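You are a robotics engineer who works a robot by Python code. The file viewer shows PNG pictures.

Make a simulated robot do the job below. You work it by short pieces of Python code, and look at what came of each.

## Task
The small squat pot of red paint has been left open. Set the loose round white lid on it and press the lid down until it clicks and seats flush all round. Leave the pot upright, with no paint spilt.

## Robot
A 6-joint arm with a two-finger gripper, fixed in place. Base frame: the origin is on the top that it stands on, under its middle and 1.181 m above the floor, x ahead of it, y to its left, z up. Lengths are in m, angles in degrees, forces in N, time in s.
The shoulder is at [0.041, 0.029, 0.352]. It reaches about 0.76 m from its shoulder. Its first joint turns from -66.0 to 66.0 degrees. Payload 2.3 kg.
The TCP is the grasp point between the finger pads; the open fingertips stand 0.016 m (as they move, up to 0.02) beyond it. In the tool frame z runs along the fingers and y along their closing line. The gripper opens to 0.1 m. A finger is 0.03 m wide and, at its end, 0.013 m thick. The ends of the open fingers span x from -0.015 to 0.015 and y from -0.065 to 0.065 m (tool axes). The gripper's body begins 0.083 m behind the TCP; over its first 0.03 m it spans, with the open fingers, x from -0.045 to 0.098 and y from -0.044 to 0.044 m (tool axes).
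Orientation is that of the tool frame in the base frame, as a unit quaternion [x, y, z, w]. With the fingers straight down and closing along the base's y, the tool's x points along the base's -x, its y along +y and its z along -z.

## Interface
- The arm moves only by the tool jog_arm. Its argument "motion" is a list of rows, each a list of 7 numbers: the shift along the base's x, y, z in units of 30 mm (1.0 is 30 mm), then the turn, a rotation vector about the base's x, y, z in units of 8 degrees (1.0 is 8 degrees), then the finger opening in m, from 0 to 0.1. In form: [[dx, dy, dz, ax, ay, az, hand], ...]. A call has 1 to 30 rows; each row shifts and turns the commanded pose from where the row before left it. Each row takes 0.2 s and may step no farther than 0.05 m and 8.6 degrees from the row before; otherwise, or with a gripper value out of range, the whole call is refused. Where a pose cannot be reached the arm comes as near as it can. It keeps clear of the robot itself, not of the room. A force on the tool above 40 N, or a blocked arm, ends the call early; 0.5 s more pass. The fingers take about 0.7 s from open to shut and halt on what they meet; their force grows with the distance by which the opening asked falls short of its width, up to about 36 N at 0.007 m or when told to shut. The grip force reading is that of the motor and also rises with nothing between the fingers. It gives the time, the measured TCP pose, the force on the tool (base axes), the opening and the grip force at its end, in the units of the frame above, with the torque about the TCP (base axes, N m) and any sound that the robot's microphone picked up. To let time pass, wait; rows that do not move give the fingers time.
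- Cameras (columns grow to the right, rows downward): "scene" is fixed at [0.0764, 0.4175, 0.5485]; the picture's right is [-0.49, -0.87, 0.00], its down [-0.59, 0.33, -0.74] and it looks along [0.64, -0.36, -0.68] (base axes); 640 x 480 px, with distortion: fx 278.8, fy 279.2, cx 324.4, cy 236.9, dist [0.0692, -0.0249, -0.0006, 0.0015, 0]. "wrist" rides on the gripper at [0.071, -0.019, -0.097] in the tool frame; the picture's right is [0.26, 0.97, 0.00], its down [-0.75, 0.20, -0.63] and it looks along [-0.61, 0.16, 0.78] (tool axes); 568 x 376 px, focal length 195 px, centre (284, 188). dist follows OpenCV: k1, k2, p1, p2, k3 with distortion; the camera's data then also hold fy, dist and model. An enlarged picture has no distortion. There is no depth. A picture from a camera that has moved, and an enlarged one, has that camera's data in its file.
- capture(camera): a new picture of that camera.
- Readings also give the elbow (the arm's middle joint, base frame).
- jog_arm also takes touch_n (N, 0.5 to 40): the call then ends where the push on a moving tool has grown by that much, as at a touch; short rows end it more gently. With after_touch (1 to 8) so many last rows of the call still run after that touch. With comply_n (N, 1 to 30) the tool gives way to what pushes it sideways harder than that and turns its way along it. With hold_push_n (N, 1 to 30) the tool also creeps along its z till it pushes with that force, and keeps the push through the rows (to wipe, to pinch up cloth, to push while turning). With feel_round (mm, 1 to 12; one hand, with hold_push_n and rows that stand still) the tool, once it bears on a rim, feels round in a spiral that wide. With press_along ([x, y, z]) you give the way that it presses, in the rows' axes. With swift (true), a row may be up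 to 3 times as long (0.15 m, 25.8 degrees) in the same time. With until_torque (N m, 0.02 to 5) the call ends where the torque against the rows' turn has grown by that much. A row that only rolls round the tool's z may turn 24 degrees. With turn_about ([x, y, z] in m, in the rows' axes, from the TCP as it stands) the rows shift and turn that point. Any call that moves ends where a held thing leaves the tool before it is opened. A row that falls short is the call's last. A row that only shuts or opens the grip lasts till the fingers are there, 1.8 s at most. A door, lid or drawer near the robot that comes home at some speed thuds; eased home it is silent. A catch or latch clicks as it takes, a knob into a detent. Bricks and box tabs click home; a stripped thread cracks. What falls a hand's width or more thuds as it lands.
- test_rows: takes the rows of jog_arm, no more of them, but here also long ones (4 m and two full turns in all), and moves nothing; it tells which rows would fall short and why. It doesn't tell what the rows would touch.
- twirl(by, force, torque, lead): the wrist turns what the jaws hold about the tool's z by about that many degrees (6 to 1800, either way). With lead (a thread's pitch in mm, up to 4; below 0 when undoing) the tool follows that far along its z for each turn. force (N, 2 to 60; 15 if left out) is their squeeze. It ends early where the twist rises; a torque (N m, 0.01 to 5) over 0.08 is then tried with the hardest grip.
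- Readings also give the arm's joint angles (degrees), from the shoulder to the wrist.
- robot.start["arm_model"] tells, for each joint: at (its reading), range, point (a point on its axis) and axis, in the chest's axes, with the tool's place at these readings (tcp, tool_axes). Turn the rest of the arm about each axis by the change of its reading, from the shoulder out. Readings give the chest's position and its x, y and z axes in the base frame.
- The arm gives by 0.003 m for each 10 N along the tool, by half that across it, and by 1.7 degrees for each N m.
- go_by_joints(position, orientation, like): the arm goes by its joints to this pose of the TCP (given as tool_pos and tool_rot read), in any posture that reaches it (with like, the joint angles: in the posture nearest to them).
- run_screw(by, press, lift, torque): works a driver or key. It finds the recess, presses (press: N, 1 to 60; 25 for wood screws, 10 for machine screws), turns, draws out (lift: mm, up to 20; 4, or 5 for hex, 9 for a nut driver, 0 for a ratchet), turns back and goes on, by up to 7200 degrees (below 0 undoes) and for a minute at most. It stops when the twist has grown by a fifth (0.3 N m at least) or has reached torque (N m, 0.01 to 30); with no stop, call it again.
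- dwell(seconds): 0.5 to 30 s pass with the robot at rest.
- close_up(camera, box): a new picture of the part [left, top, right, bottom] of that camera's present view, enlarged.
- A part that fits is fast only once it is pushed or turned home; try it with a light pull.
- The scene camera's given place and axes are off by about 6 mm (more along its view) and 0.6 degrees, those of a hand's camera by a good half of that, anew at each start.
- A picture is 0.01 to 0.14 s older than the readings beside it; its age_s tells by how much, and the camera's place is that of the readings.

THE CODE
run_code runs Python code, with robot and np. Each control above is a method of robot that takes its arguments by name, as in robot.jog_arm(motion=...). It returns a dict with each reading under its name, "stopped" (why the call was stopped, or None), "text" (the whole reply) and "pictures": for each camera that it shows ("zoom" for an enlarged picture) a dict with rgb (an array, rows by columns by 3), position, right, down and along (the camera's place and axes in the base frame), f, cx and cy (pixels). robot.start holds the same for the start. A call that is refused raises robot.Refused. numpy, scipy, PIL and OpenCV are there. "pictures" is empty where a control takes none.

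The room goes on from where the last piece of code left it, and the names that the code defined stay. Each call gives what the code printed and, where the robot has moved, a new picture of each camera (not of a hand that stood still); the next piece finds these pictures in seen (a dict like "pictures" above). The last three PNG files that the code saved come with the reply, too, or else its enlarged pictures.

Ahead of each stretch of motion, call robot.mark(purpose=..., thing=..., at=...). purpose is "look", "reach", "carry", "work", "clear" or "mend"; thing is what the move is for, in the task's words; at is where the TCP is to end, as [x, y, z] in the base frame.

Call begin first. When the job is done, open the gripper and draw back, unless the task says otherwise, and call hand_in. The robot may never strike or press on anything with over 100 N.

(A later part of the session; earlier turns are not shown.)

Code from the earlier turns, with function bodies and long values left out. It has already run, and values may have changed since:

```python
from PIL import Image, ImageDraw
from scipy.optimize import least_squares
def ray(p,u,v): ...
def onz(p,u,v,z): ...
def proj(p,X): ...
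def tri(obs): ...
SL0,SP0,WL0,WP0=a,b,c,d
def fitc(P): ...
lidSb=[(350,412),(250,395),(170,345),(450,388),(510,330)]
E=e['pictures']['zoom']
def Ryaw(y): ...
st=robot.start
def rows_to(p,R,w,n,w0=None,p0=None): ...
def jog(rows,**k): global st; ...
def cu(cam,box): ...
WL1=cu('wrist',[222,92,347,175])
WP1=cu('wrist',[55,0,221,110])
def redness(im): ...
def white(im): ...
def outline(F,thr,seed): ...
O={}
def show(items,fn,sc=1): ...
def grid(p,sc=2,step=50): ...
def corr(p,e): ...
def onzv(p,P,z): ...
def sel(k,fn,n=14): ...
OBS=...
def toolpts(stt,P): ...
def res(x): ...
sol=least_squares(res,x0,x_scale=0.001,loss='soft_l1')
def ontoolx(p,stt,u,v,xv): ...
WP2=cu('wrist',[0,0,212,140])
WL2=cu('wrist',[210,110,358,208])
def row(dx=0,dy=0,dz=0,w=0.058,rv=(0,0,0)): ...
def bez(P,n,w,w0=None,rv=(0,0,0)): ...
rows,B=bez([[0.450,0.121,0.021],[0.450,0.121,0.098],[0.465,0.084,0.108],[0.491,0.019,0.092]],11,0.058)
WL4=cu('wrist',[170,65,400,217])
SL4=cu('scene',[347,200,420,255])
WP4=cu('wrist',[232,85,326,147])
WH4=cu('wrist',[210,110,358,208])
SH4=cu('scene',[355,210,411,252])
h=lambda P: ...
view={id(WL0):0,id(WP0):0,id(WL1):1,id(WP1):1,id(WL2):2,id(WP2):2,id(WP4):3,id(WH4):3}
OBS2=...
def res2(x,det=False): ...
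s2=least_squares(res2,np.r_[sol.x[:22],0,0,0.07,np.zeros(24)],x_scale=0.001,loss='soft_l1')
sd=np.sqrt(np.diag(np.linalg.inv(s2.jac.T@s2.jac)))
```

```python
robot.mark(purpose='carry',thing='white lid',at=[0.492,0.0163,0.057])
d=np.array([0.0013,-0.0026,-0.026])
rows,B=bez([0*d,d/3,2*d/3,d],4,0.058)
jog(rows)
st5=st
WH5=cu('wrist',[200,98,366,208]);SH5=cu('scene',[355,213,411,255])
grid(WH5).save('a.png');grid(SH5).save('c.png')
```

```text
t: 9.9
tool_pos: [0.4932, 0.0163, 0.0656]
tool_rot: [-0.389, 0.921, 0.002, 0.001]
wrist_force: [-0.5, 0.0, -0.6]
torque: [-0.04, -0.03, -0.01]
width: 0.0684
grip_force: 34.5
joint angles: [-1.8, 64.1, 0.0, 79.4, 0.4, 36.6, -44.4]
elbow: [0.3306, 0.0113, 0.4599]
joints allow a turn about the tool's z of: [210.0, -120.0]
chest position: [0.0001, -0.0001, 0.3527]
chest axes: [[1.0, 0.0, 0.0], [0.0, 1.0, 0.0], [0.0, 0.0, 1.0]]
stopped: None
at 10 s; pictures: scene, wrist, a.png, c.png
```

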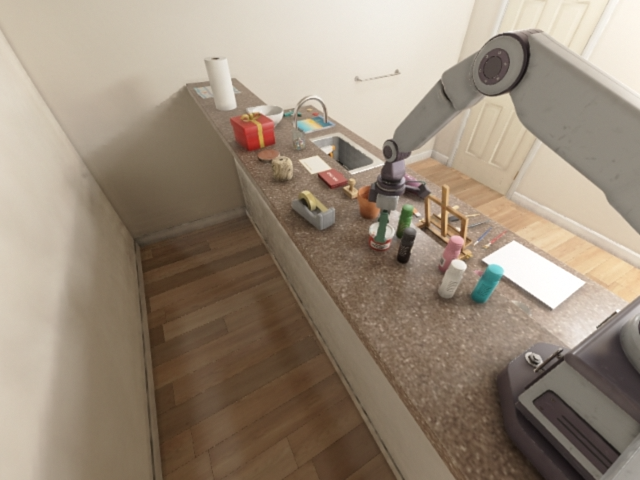

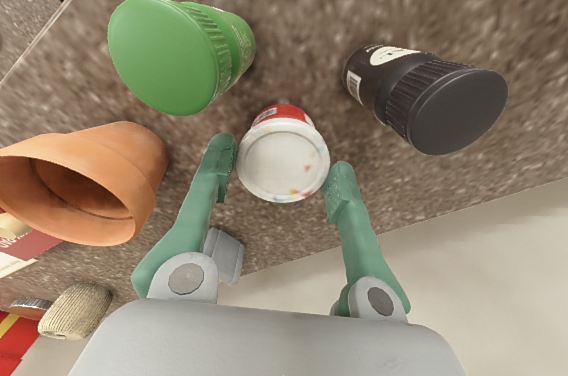

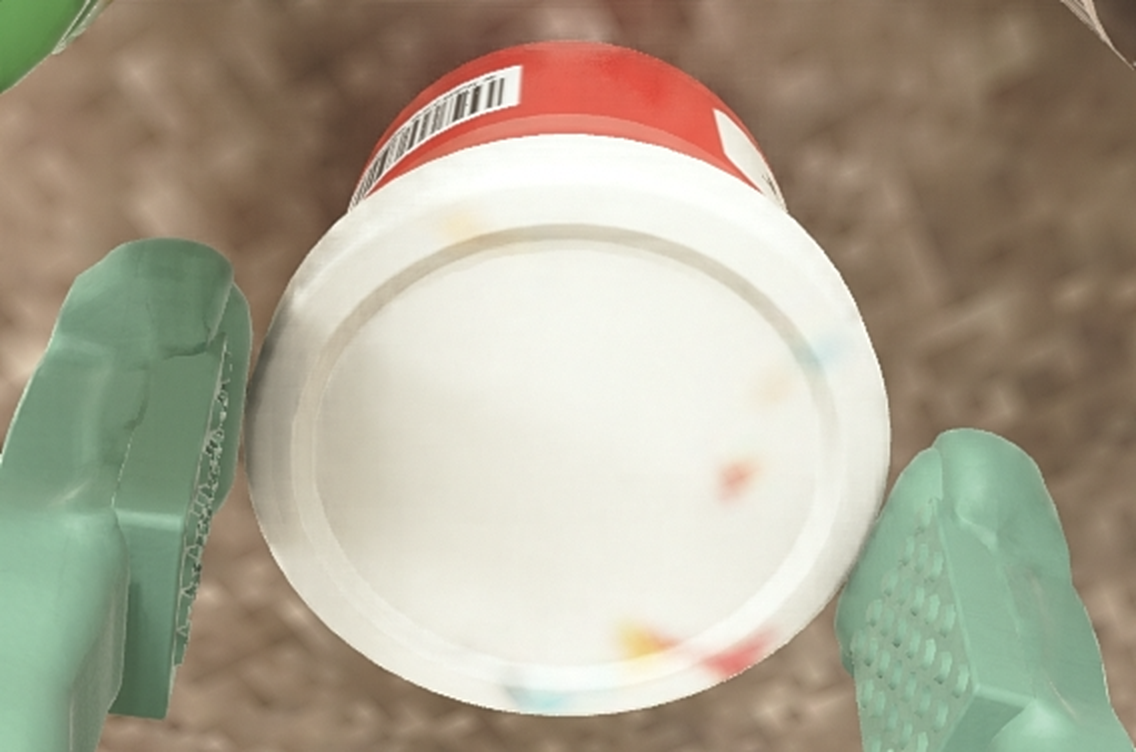

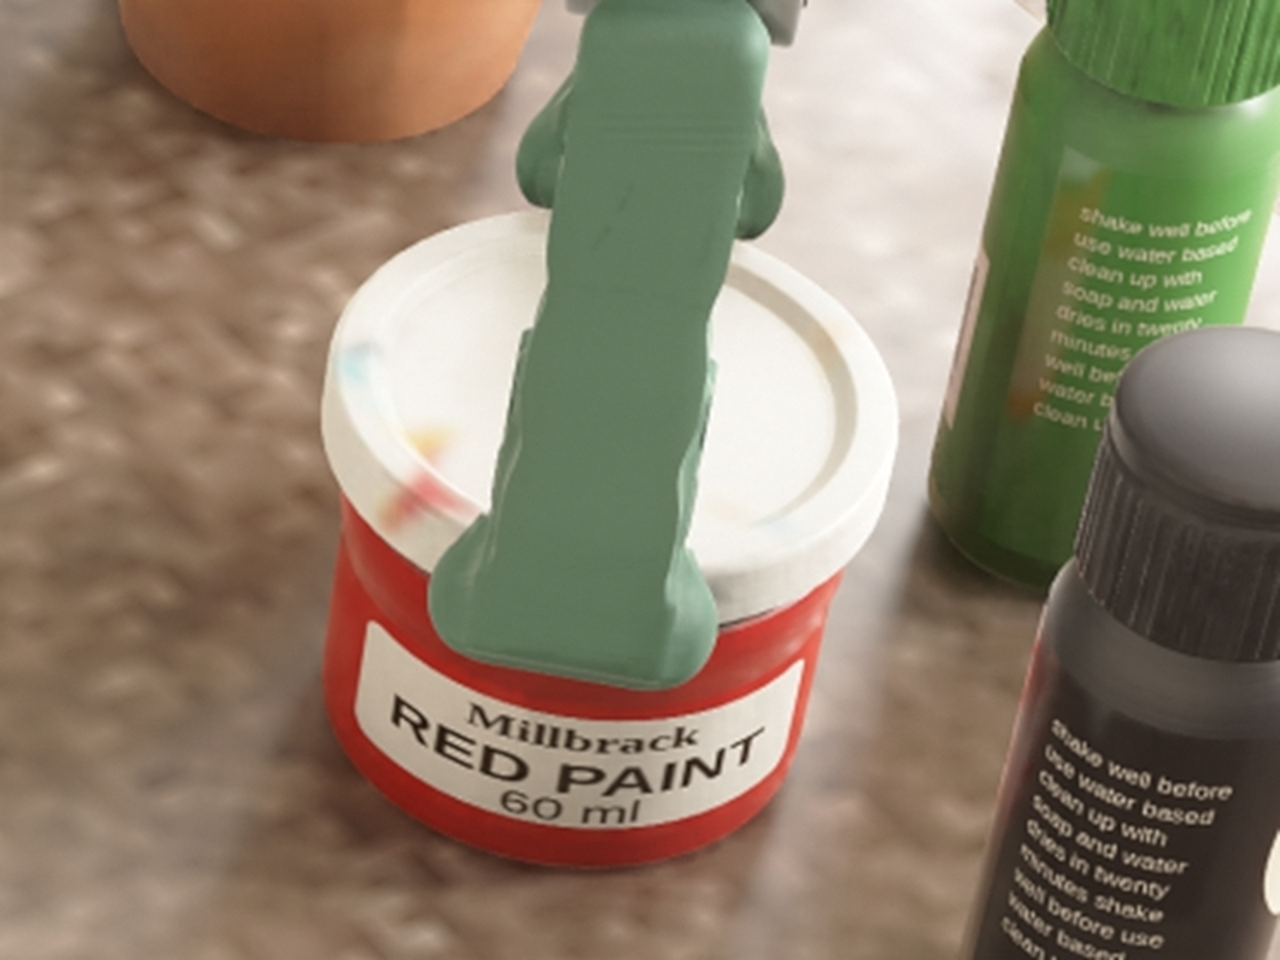

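```python
x=s2.x;ew,es=x[:6],x[6:12];lrt,lrb,lh,px,py,pr,ph,prb=x[14:22];V4=x[43:49]
q=corr(SH5,es)
T=h([(336,330),(368,275),(430,236),(520,211),(800,275),(860,328),(894,395)]);Bt=h([(333,470),(370,525),(425,568),(730,622),(810,590),(860,540)])
def r5(y):
    a=onzv(q,T,y[2]+lh);b=onzv(q,Bt,y[2])
    return np.r_[(np.hypot(a[:,0]-px-y[0],a[:,1]-py-y[1])-lrt)/3e-4,(np.hypot(b[:,0]-px-y[0],b[:,1]-py-y[1])-lrb)/3e-4,(y[2]-0.0443)/3e-4]
print('scene: lid-pot',least_squares(r5,[0,0,.044],x_scale=1e-3).x)
# wrist: label corners of the pot give the hand's shift since the last pose
q4=corr(WP4,ew+V4);q5=corr(WH5,ew+V4)
for k in('right','down','along'): q5[k]=q4[k]
q5['position']=q4['position']+[0,0,-0.0258]
for a,b,z in[((504,145),(522,66),0.006),((498,197),(520,104),0.022),((807,216),(714,109),0.005)]:
    sh=onzv(q4,h([a]),z)[0]-onzv(q5,h([b]),z)[0];print('shift',sh[:2],'lid-pot',x[22:24]+sh[:2])
print(WH5['position']-WP4['position'])
```

```text
scene: lid-pot [0.0001 0.0005 0.0442]
shift [ 0.0017 -0.0028] lid-pot [ 0.0004 -0.0002]
shift [ 0.0019 -0.0027] lid-pot [ 0.0005 -0.0001]
shift [ 0.0018 -0.0029] lid-pot [ 0.0005 -0.0003]
[ 0.0009 -0.0022 -0.0263]
at 10 s; pictures: none, as the robot has not moved
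```

```python
jog([row(dz=-0.002)]*2+[row(dz=-0.0012)]*9,touch_n=5)
st6=st
WH6=cu('wrist',[200,98,366,208]);SH6=cu('scene',[355,213,411,255])
grid(WH6).save('a.png');grid(SH6).save('c.png')
```

```text
t: 12.4
tool_pos: [0.493, 0.0169, 0.0565]
tool_rot: [-0.389, 0.921, 0.002, 0.001]
wrist_force: [-0.3, -0.6, 1.1]
torque: [0.0, 0.01, 0.04]
width: 0.0684
grip_force: 34.5
joint angles: [-1.8, 65.5, 0.0, 79.0, 0.4, 35.6, -44.4]
elbow: [0.3311, 0.0107, 0.4508]
joints allow a turn about the tool's z of: [210.0, -120.0]
chest position: [0.0001, -0.0001, 0.3527]
chest axes: [[1.0, 0.0, 0.0], [0.0, 1.0, 0.0], [0.0, 0.0, 1.0]]
stopped in row 10: the force on the tool changed by as much as was asked; the commanded pose now lies on the row's line, as far along as the tool got
stopped: stopped in row 10: the force on the tool changed by as much as was asked; the commanded pose now lies on the row's line, as far along as the tool got
at 12 s; pictures: scene, wrist, a.png, c.png
```

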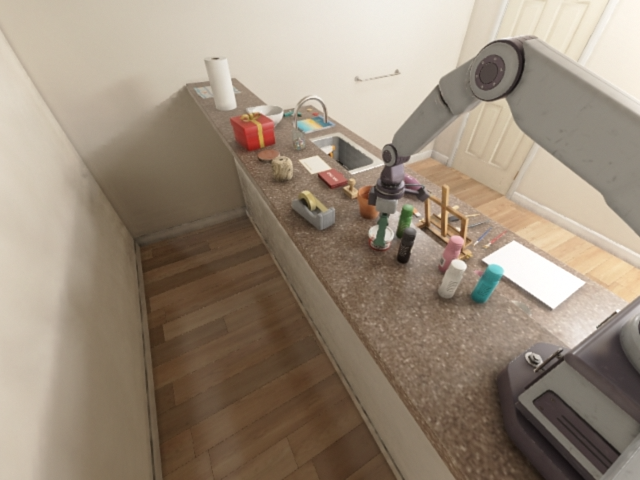

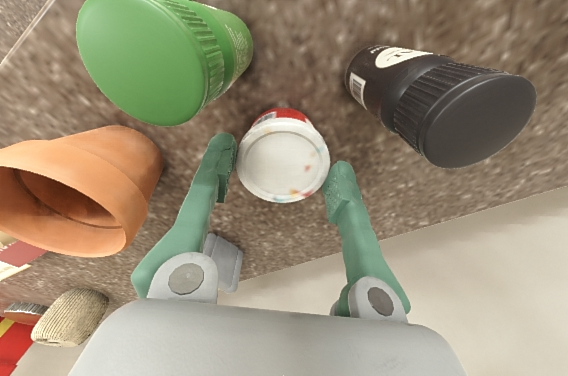

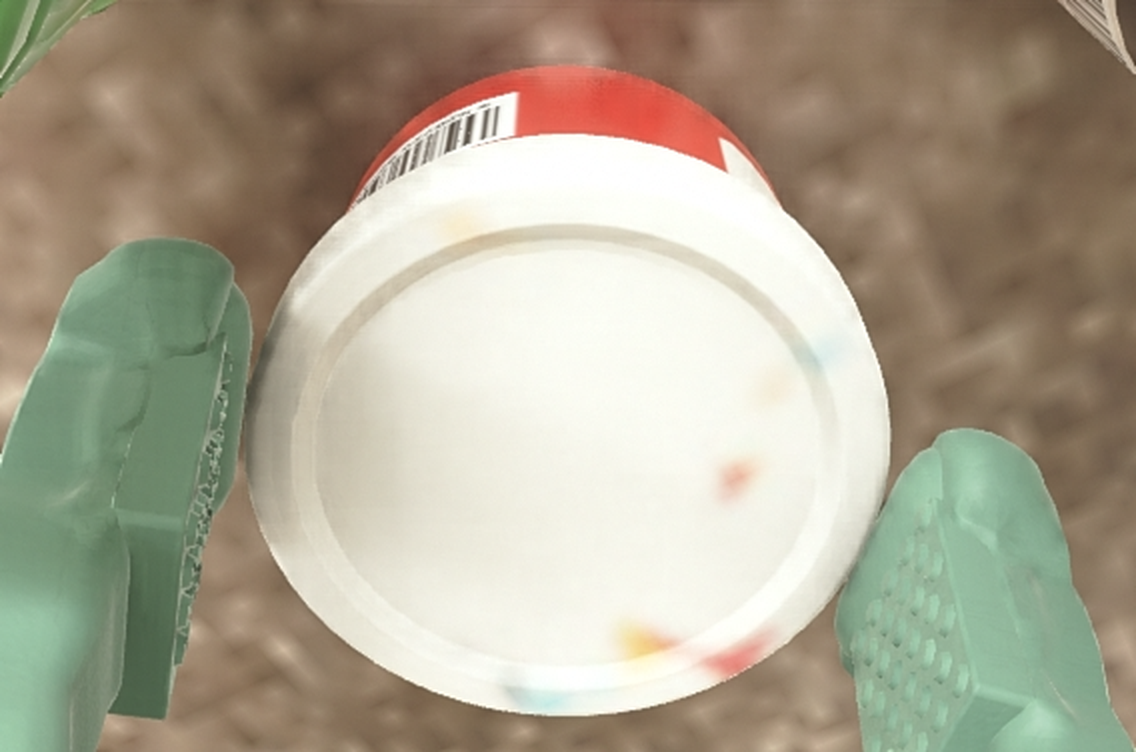

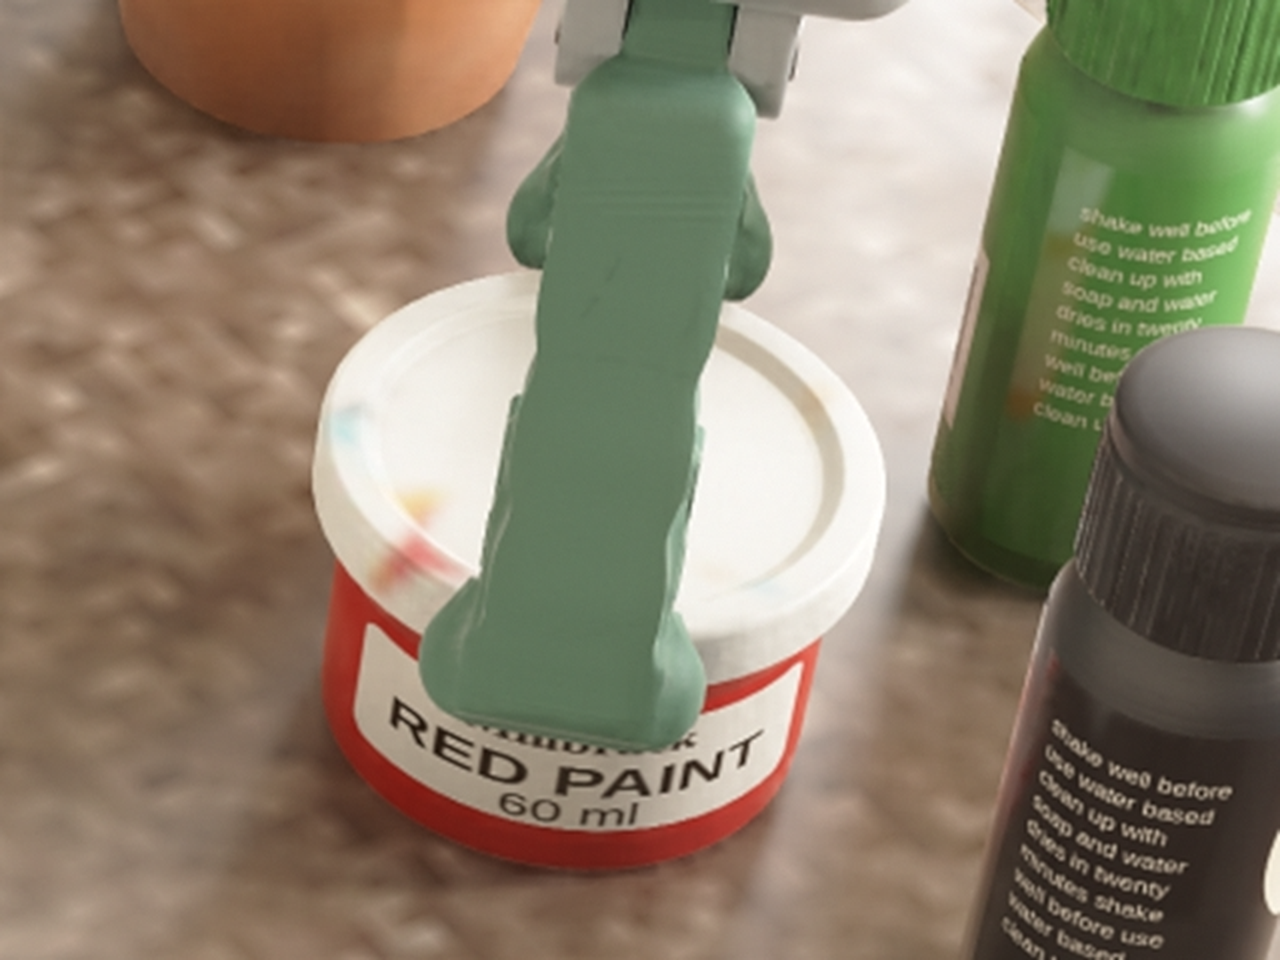

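```python
robot.mark(purpose='work',thing='white lid',at=[0.493,0.0165,0.053])
jog([row(dz=-0.0015)]*9+[row()]*2,touch_n=32)
st7=st
WH7=cu('wrist',[200,98,366,208]);SH7=cu('scene',[355,213,411,255])
grid(WH7).save('a.png');grid(SH7).save('c.png')
```

```text
t: 14.7
tool_pos: [0.4928, 0.0166, 0.0547]
tool_rot: [-0.389, 0.921, 0.003, 0.001]
wrist_force: [-7.5, 1.9, 29.6]
mean force: [-6.54, 1.84, 29.49]
torque: [0.05, 0.14, 0.0]
width: 0.0684
grip_force: 34.5
joint angles: [-1.7, 65.8, 0.0, 78.6, 0.6, 35.7, -44.6]
elbow: [0.3286, 0.012, 0.4489]
joints allow a turn about the tool's z of: [210.0, -120.0]
chest position: [0.0, -0.0001, 0.3527]
chest axes: [[1.0, 0.0, 0.0003], [0.0, 1.0, 0.0], [-0.0003, 0.0, 1.0]]
heard: snap
stopped: None
at 15 s; pictures: scene, wrist, a.png, c.png
```

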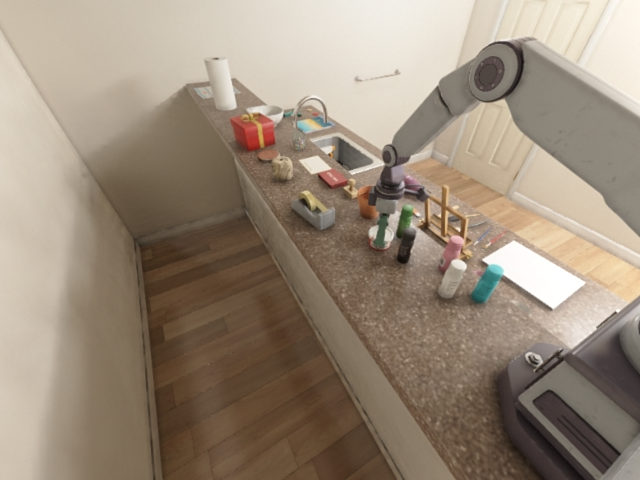

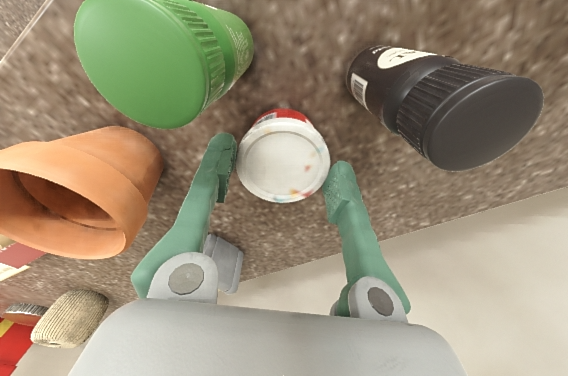

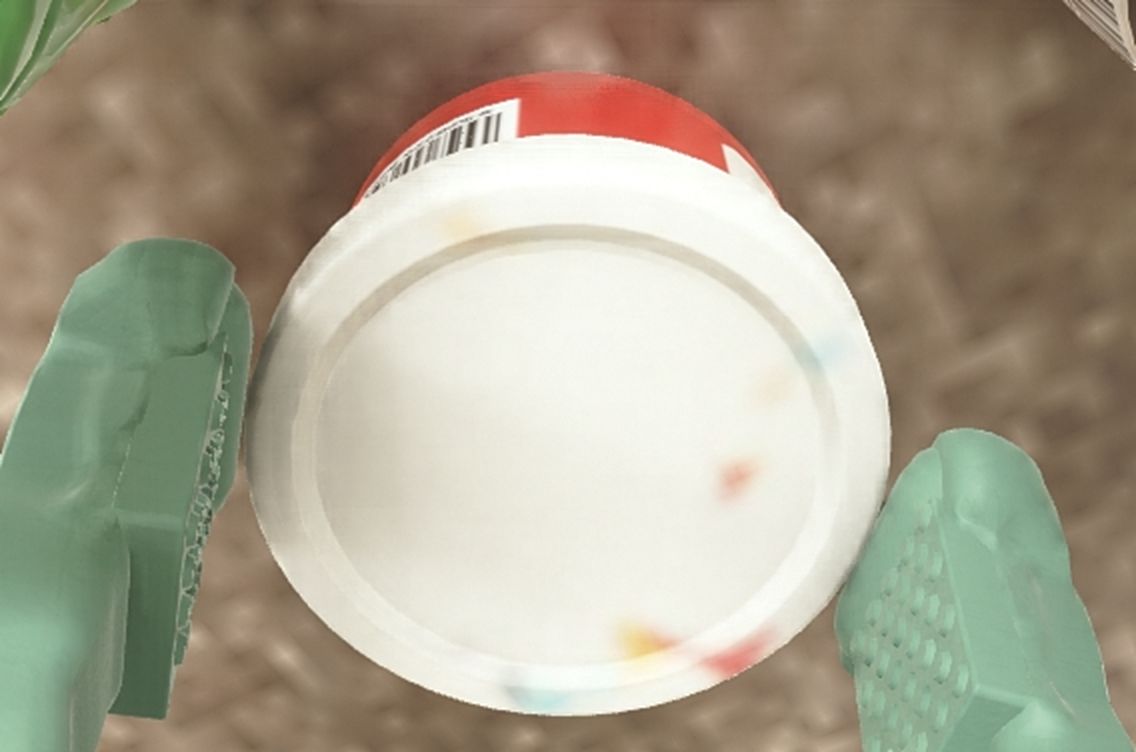

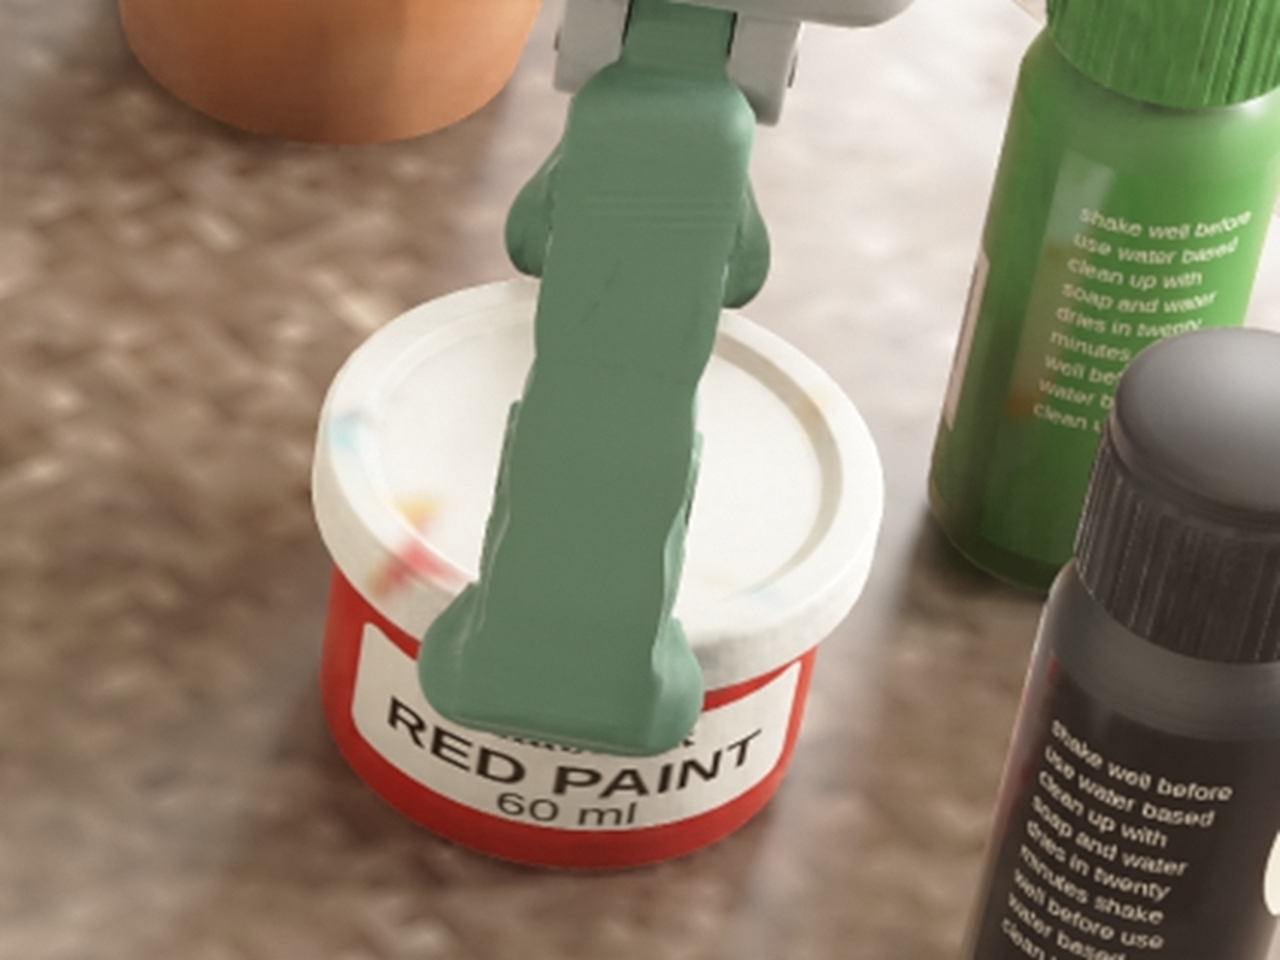

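```python
robot.mark(purpose='work',thing='white lid',at=[0.493,0.0165,0.0585])
d=np.array([0,0,0.016])
rows,B=bez([0*d,d/3,2*d/3,d],5,0.058)
jog(rows)
st8=st
WH8=cu('wrist',[200,98,366,208]);SH8=cu('scene',[355,213,411,255])
Image.fromarray(np.hstack([WH7['rgb'],WH8['rgb']])).save('a.png');grid(SH8).save('c.png')
```

```text
t: 16.1
tool_pos: [0.4924, 0.0171, 0.0579]
tool_rot: [-0.389, 0.921, 0.003, 0.0]
wrist_force: [0.8, 0.8, -0.4]
torque: [0.0, 0.02, 0.01]
width: 0.0684
grip_force: 34.0
joint angles: [-1.8, 65.2, 0.0, 79.1, 0.4, 35.8, -44.4]
elbow: [0.3301, 0.0077, 0.4503]
joints allow a turn about the tool's z of: [210.0, -120.0]
chest position: [0.0001, -0.0001, 0.3527]
chest axes: [[1.0, 0.0, 0.0], [0.0, 1.0, 0.0], [0.0, 0.0, 1.0]]
stopped: None
at 16 s; pictures: scene, wrist, a.png, c.png
```

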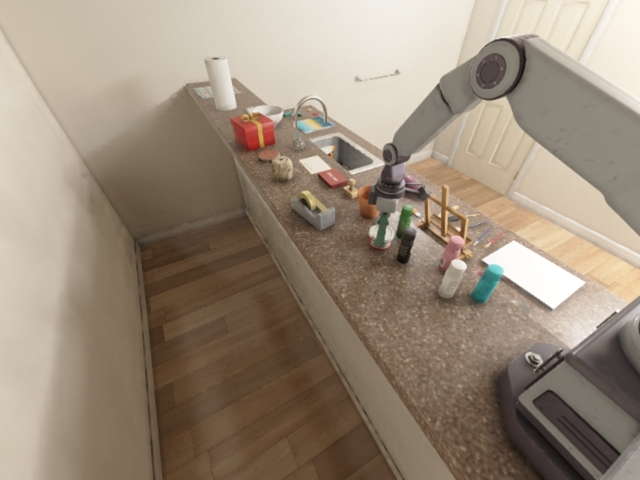

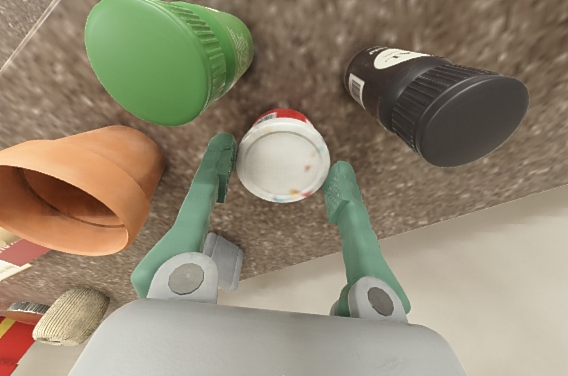

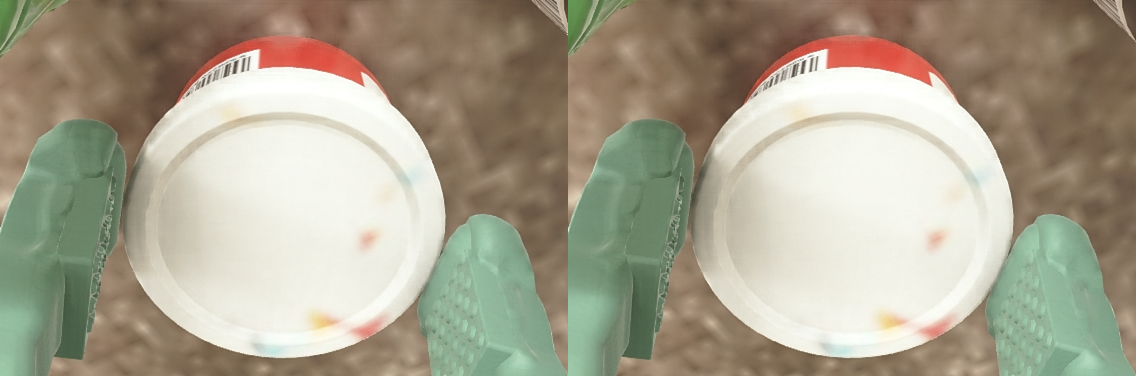

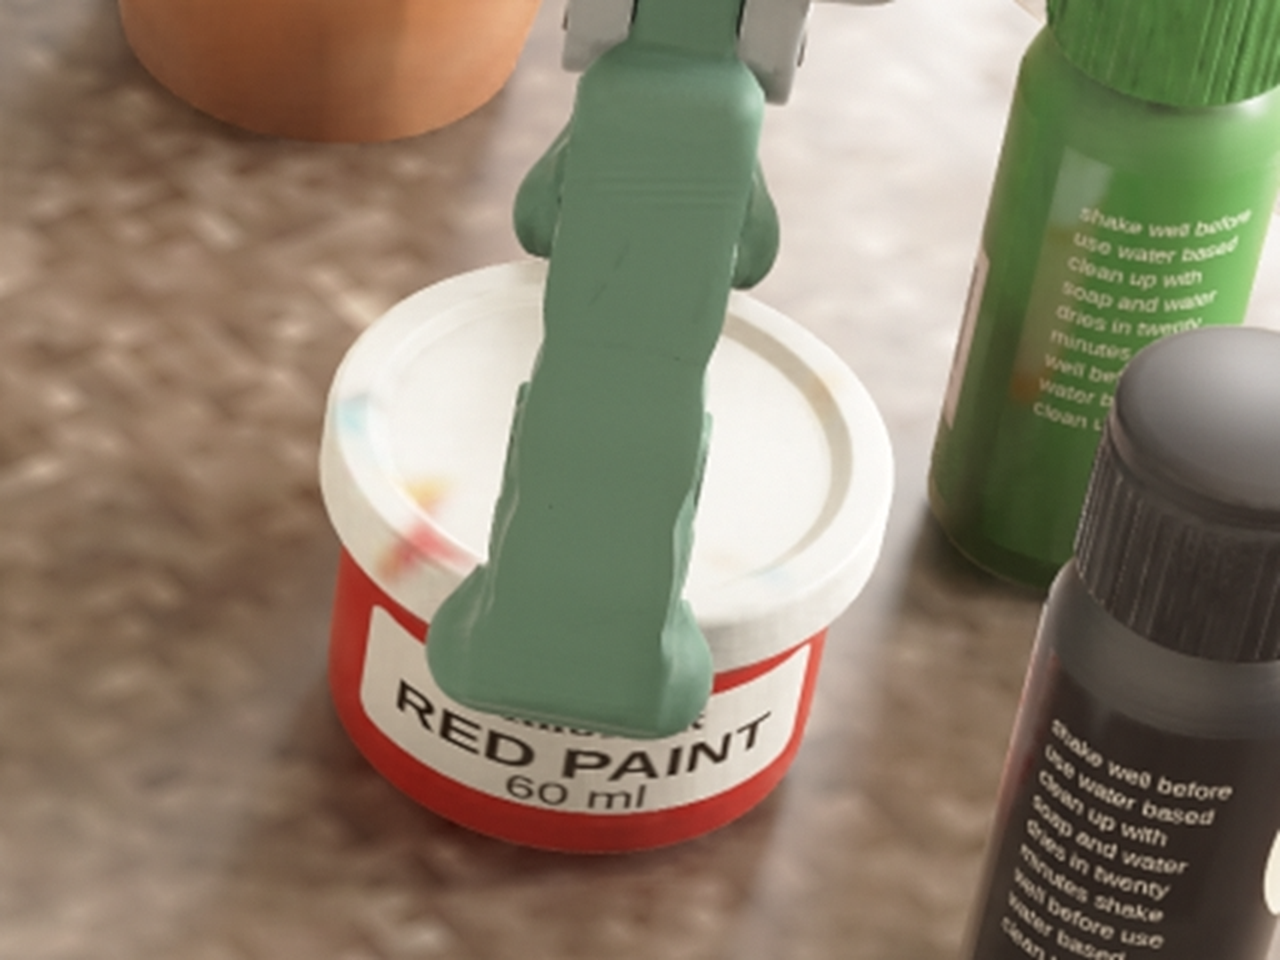

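```python
robot.mark(purpose='carry',thing='pot of red paint',at=[0.4925,0.017,0.0545])
jog([row(dz=-0.002),row(dz=-0.0016),row(dz=-0.001)])
assert st['stopped'] is None
robot.mark(purpose='clear',thing='white lid',at=[0.4925,0.017,0.164])
d=np.array([0,0,0.11])
rows,B=bez([0*d,d/3,2*d/3,d],7,0.086)
jog([row(w=0.086)]+rows)
WH9=cu('wrist',[220,65,330,138]);SH9=cu('scene',[355,213,411,255]);E9=cu('scene',[280,160,520,340])
grid(WH9).save('a.png');grid(SH9).save('c.png');Image.fromarray(np.hstack([E['rgb'],E9['rgb']])).save('b.png')
```

```text
t: 16.8
tool_pos: [0.4918, 0.0159, 0.0558]
tool_rot: [-0.389, 0.921, 0.002, 0.002]
wrist_force: [-0.3, -2.4, 4.8]
torque: [0.03, 0.0, 0.0]
width: 0.0684
grip_force: 34.4
joint angles: [-1.7, 65.5, 0.0, 79.2, 0.5, 35.3, -44.5]
elbow: [0.3319, 0.0123, 0.4515]
joints allow a turn about the tool's z of: [210.0, -120.0]
chest position: [0.0001, -0.0001, 0.3527]
chest axes: [[1.0, 0.0, 0.0001], [0.0, 1.0, 0.0], [-0.0001, 0.0, 1.0]]
stopped: None
t: 19.3
tool_pos: [0.492, 0.0161, 0.1644]
tool_rot: [-0.389, 0.921, 0.001, 0.001]
wrist_force: [-0.8, -0.4, 0.4]
torque: [-0.01, 0.02, 0.04]
width: 0.0866
grip_force: 0.0
joint angles: [-1.8, 50.3, 0.0, 82.3, 0.4, 47.4, -44.3]
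elbow: [0.2943, 0.0092, 0.5232]
joints allow a turn about the tool's z of: [210.0, -120.0]
chest position: [0.0001, -0.0001, 0.3527]
chest axes: [[1.0, 0.0, 0.0], [0.0, 1.0, 0.0], [0.0, 0.0, 1.0]]
stopped: None
at 19 s; pictures: scene, wrist, a.png, c.png, b.png
```

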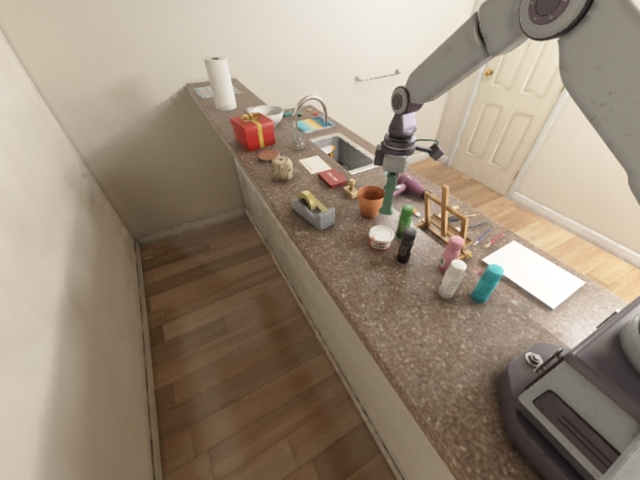

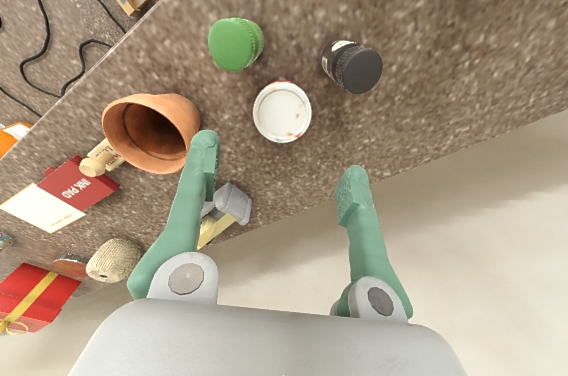

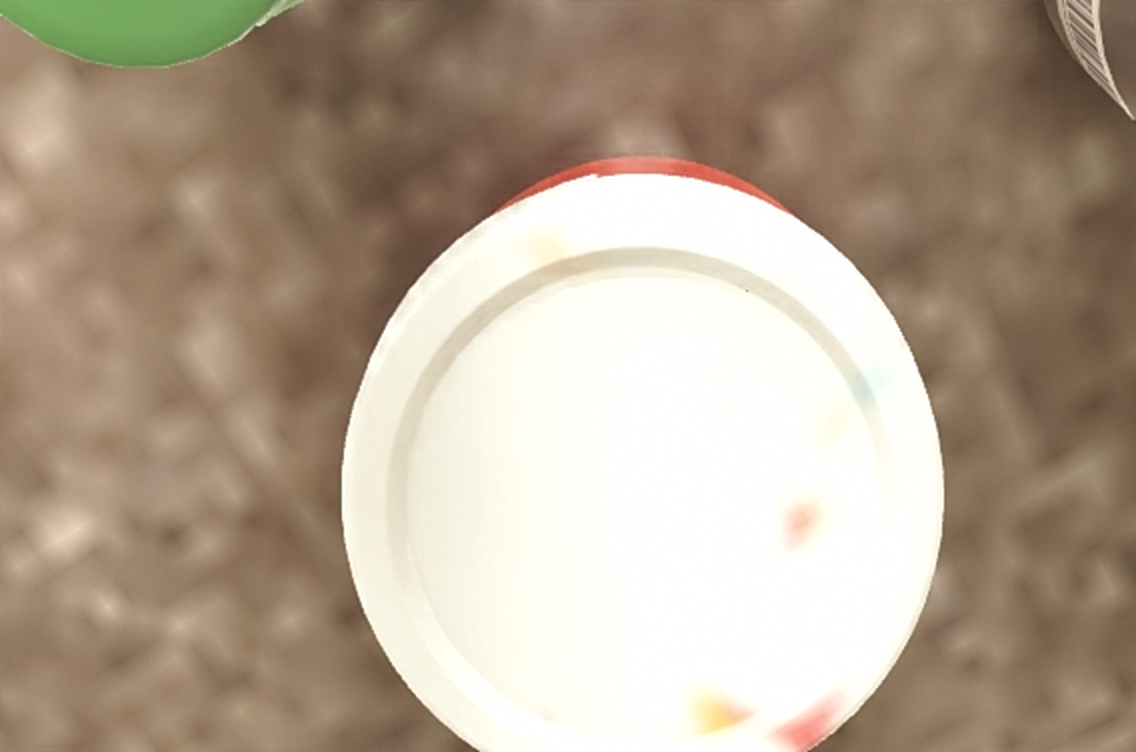

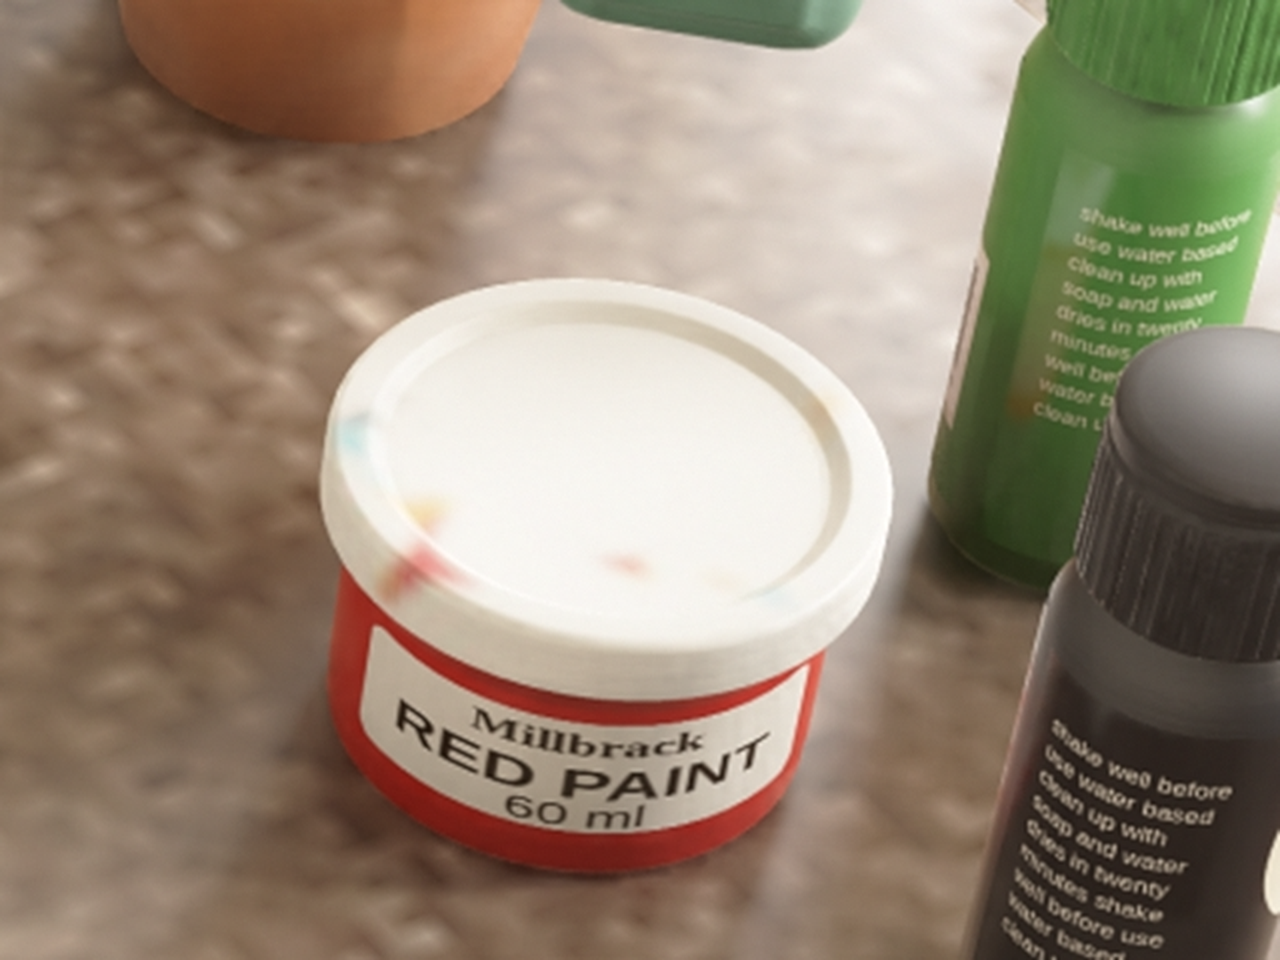

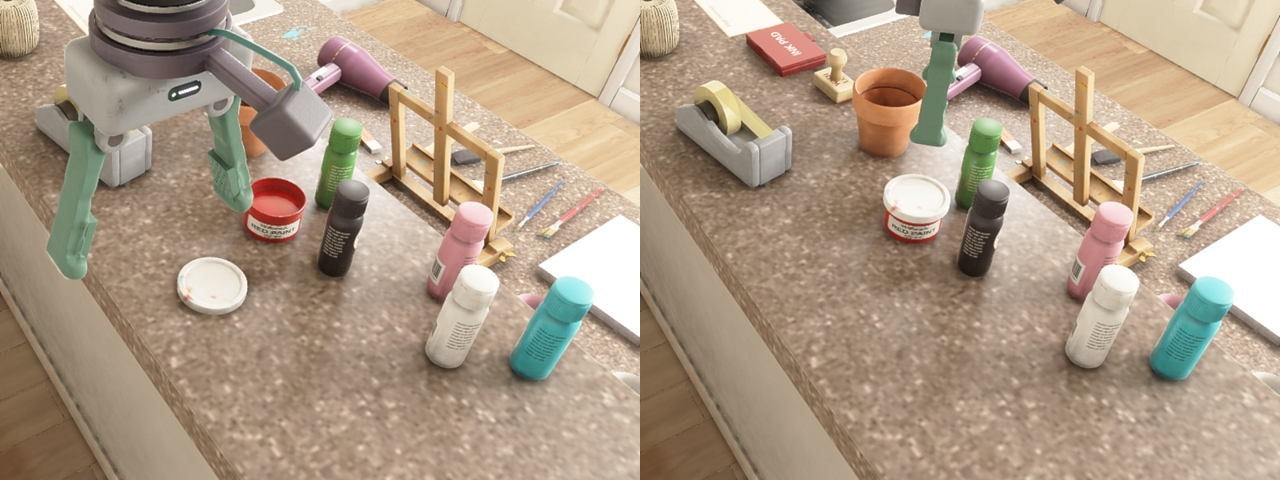

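```python
def tiltfit(p,T,Bt,z):
    q=corr(p,es)
    def r(y):
        n=np.array([y[2],y[3],1.]);n/=np.linalg.norm(n);c=np.array([y[0],y[1],z]);o=[]
        for P,cc,rr in((T,c+n*lh,lrt),(Bt,c,lrb)):
            for u,v in P:
                dd=ray(q,u,v);X=q['position']+dd*((cc-q['position'])@n)/(dd@n);o.append(np.linalg.norm(X-cc)-rr)
        return np.array(o)*1e3
    s=least_squares(r,[px,py,0,0]);return s.x[:2],np.degrees(s.x[2:]),s.fun.std()
print(tiltfit(SH9,h([(335,396),(372,340),(450,296),(570,278),(690,298),(790,343),(860,405),(890,470)]),h([(335,540),(385,605),(470,662),(560,692),(650,702),(750,688),(830,645),(868,595)]),0.0338),px,py)
```

```text
(array([0.4932, 0.0155]), array([-0.7155, -1.1112]), np.float64(0.12014188978630537)) 0.4943742581559813 0.015484725555075496
at 19 s; pictures: none, as the robot has not moved
```

```python
print(tiltfit(SL0,sel('SL0',lambda u,v:v<190,8),lidSb,0.0))
print(tiltfit(SH4,OBS2[-3][3],OBS2[-2][3],0.0701))
```

```text
(array([0.4512, 0.119 ]), array([-0.7978, -1.0743]), np.float64(0.1551796220052276))
(array([0.4932, 0.0181]), array([-0.0452,  0.0281]), np.float64(0.1242125505599366))
at 19 s; pictures: none, as the robot has not moved
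```

Request:
hand_in()

```text
Handed in.
```

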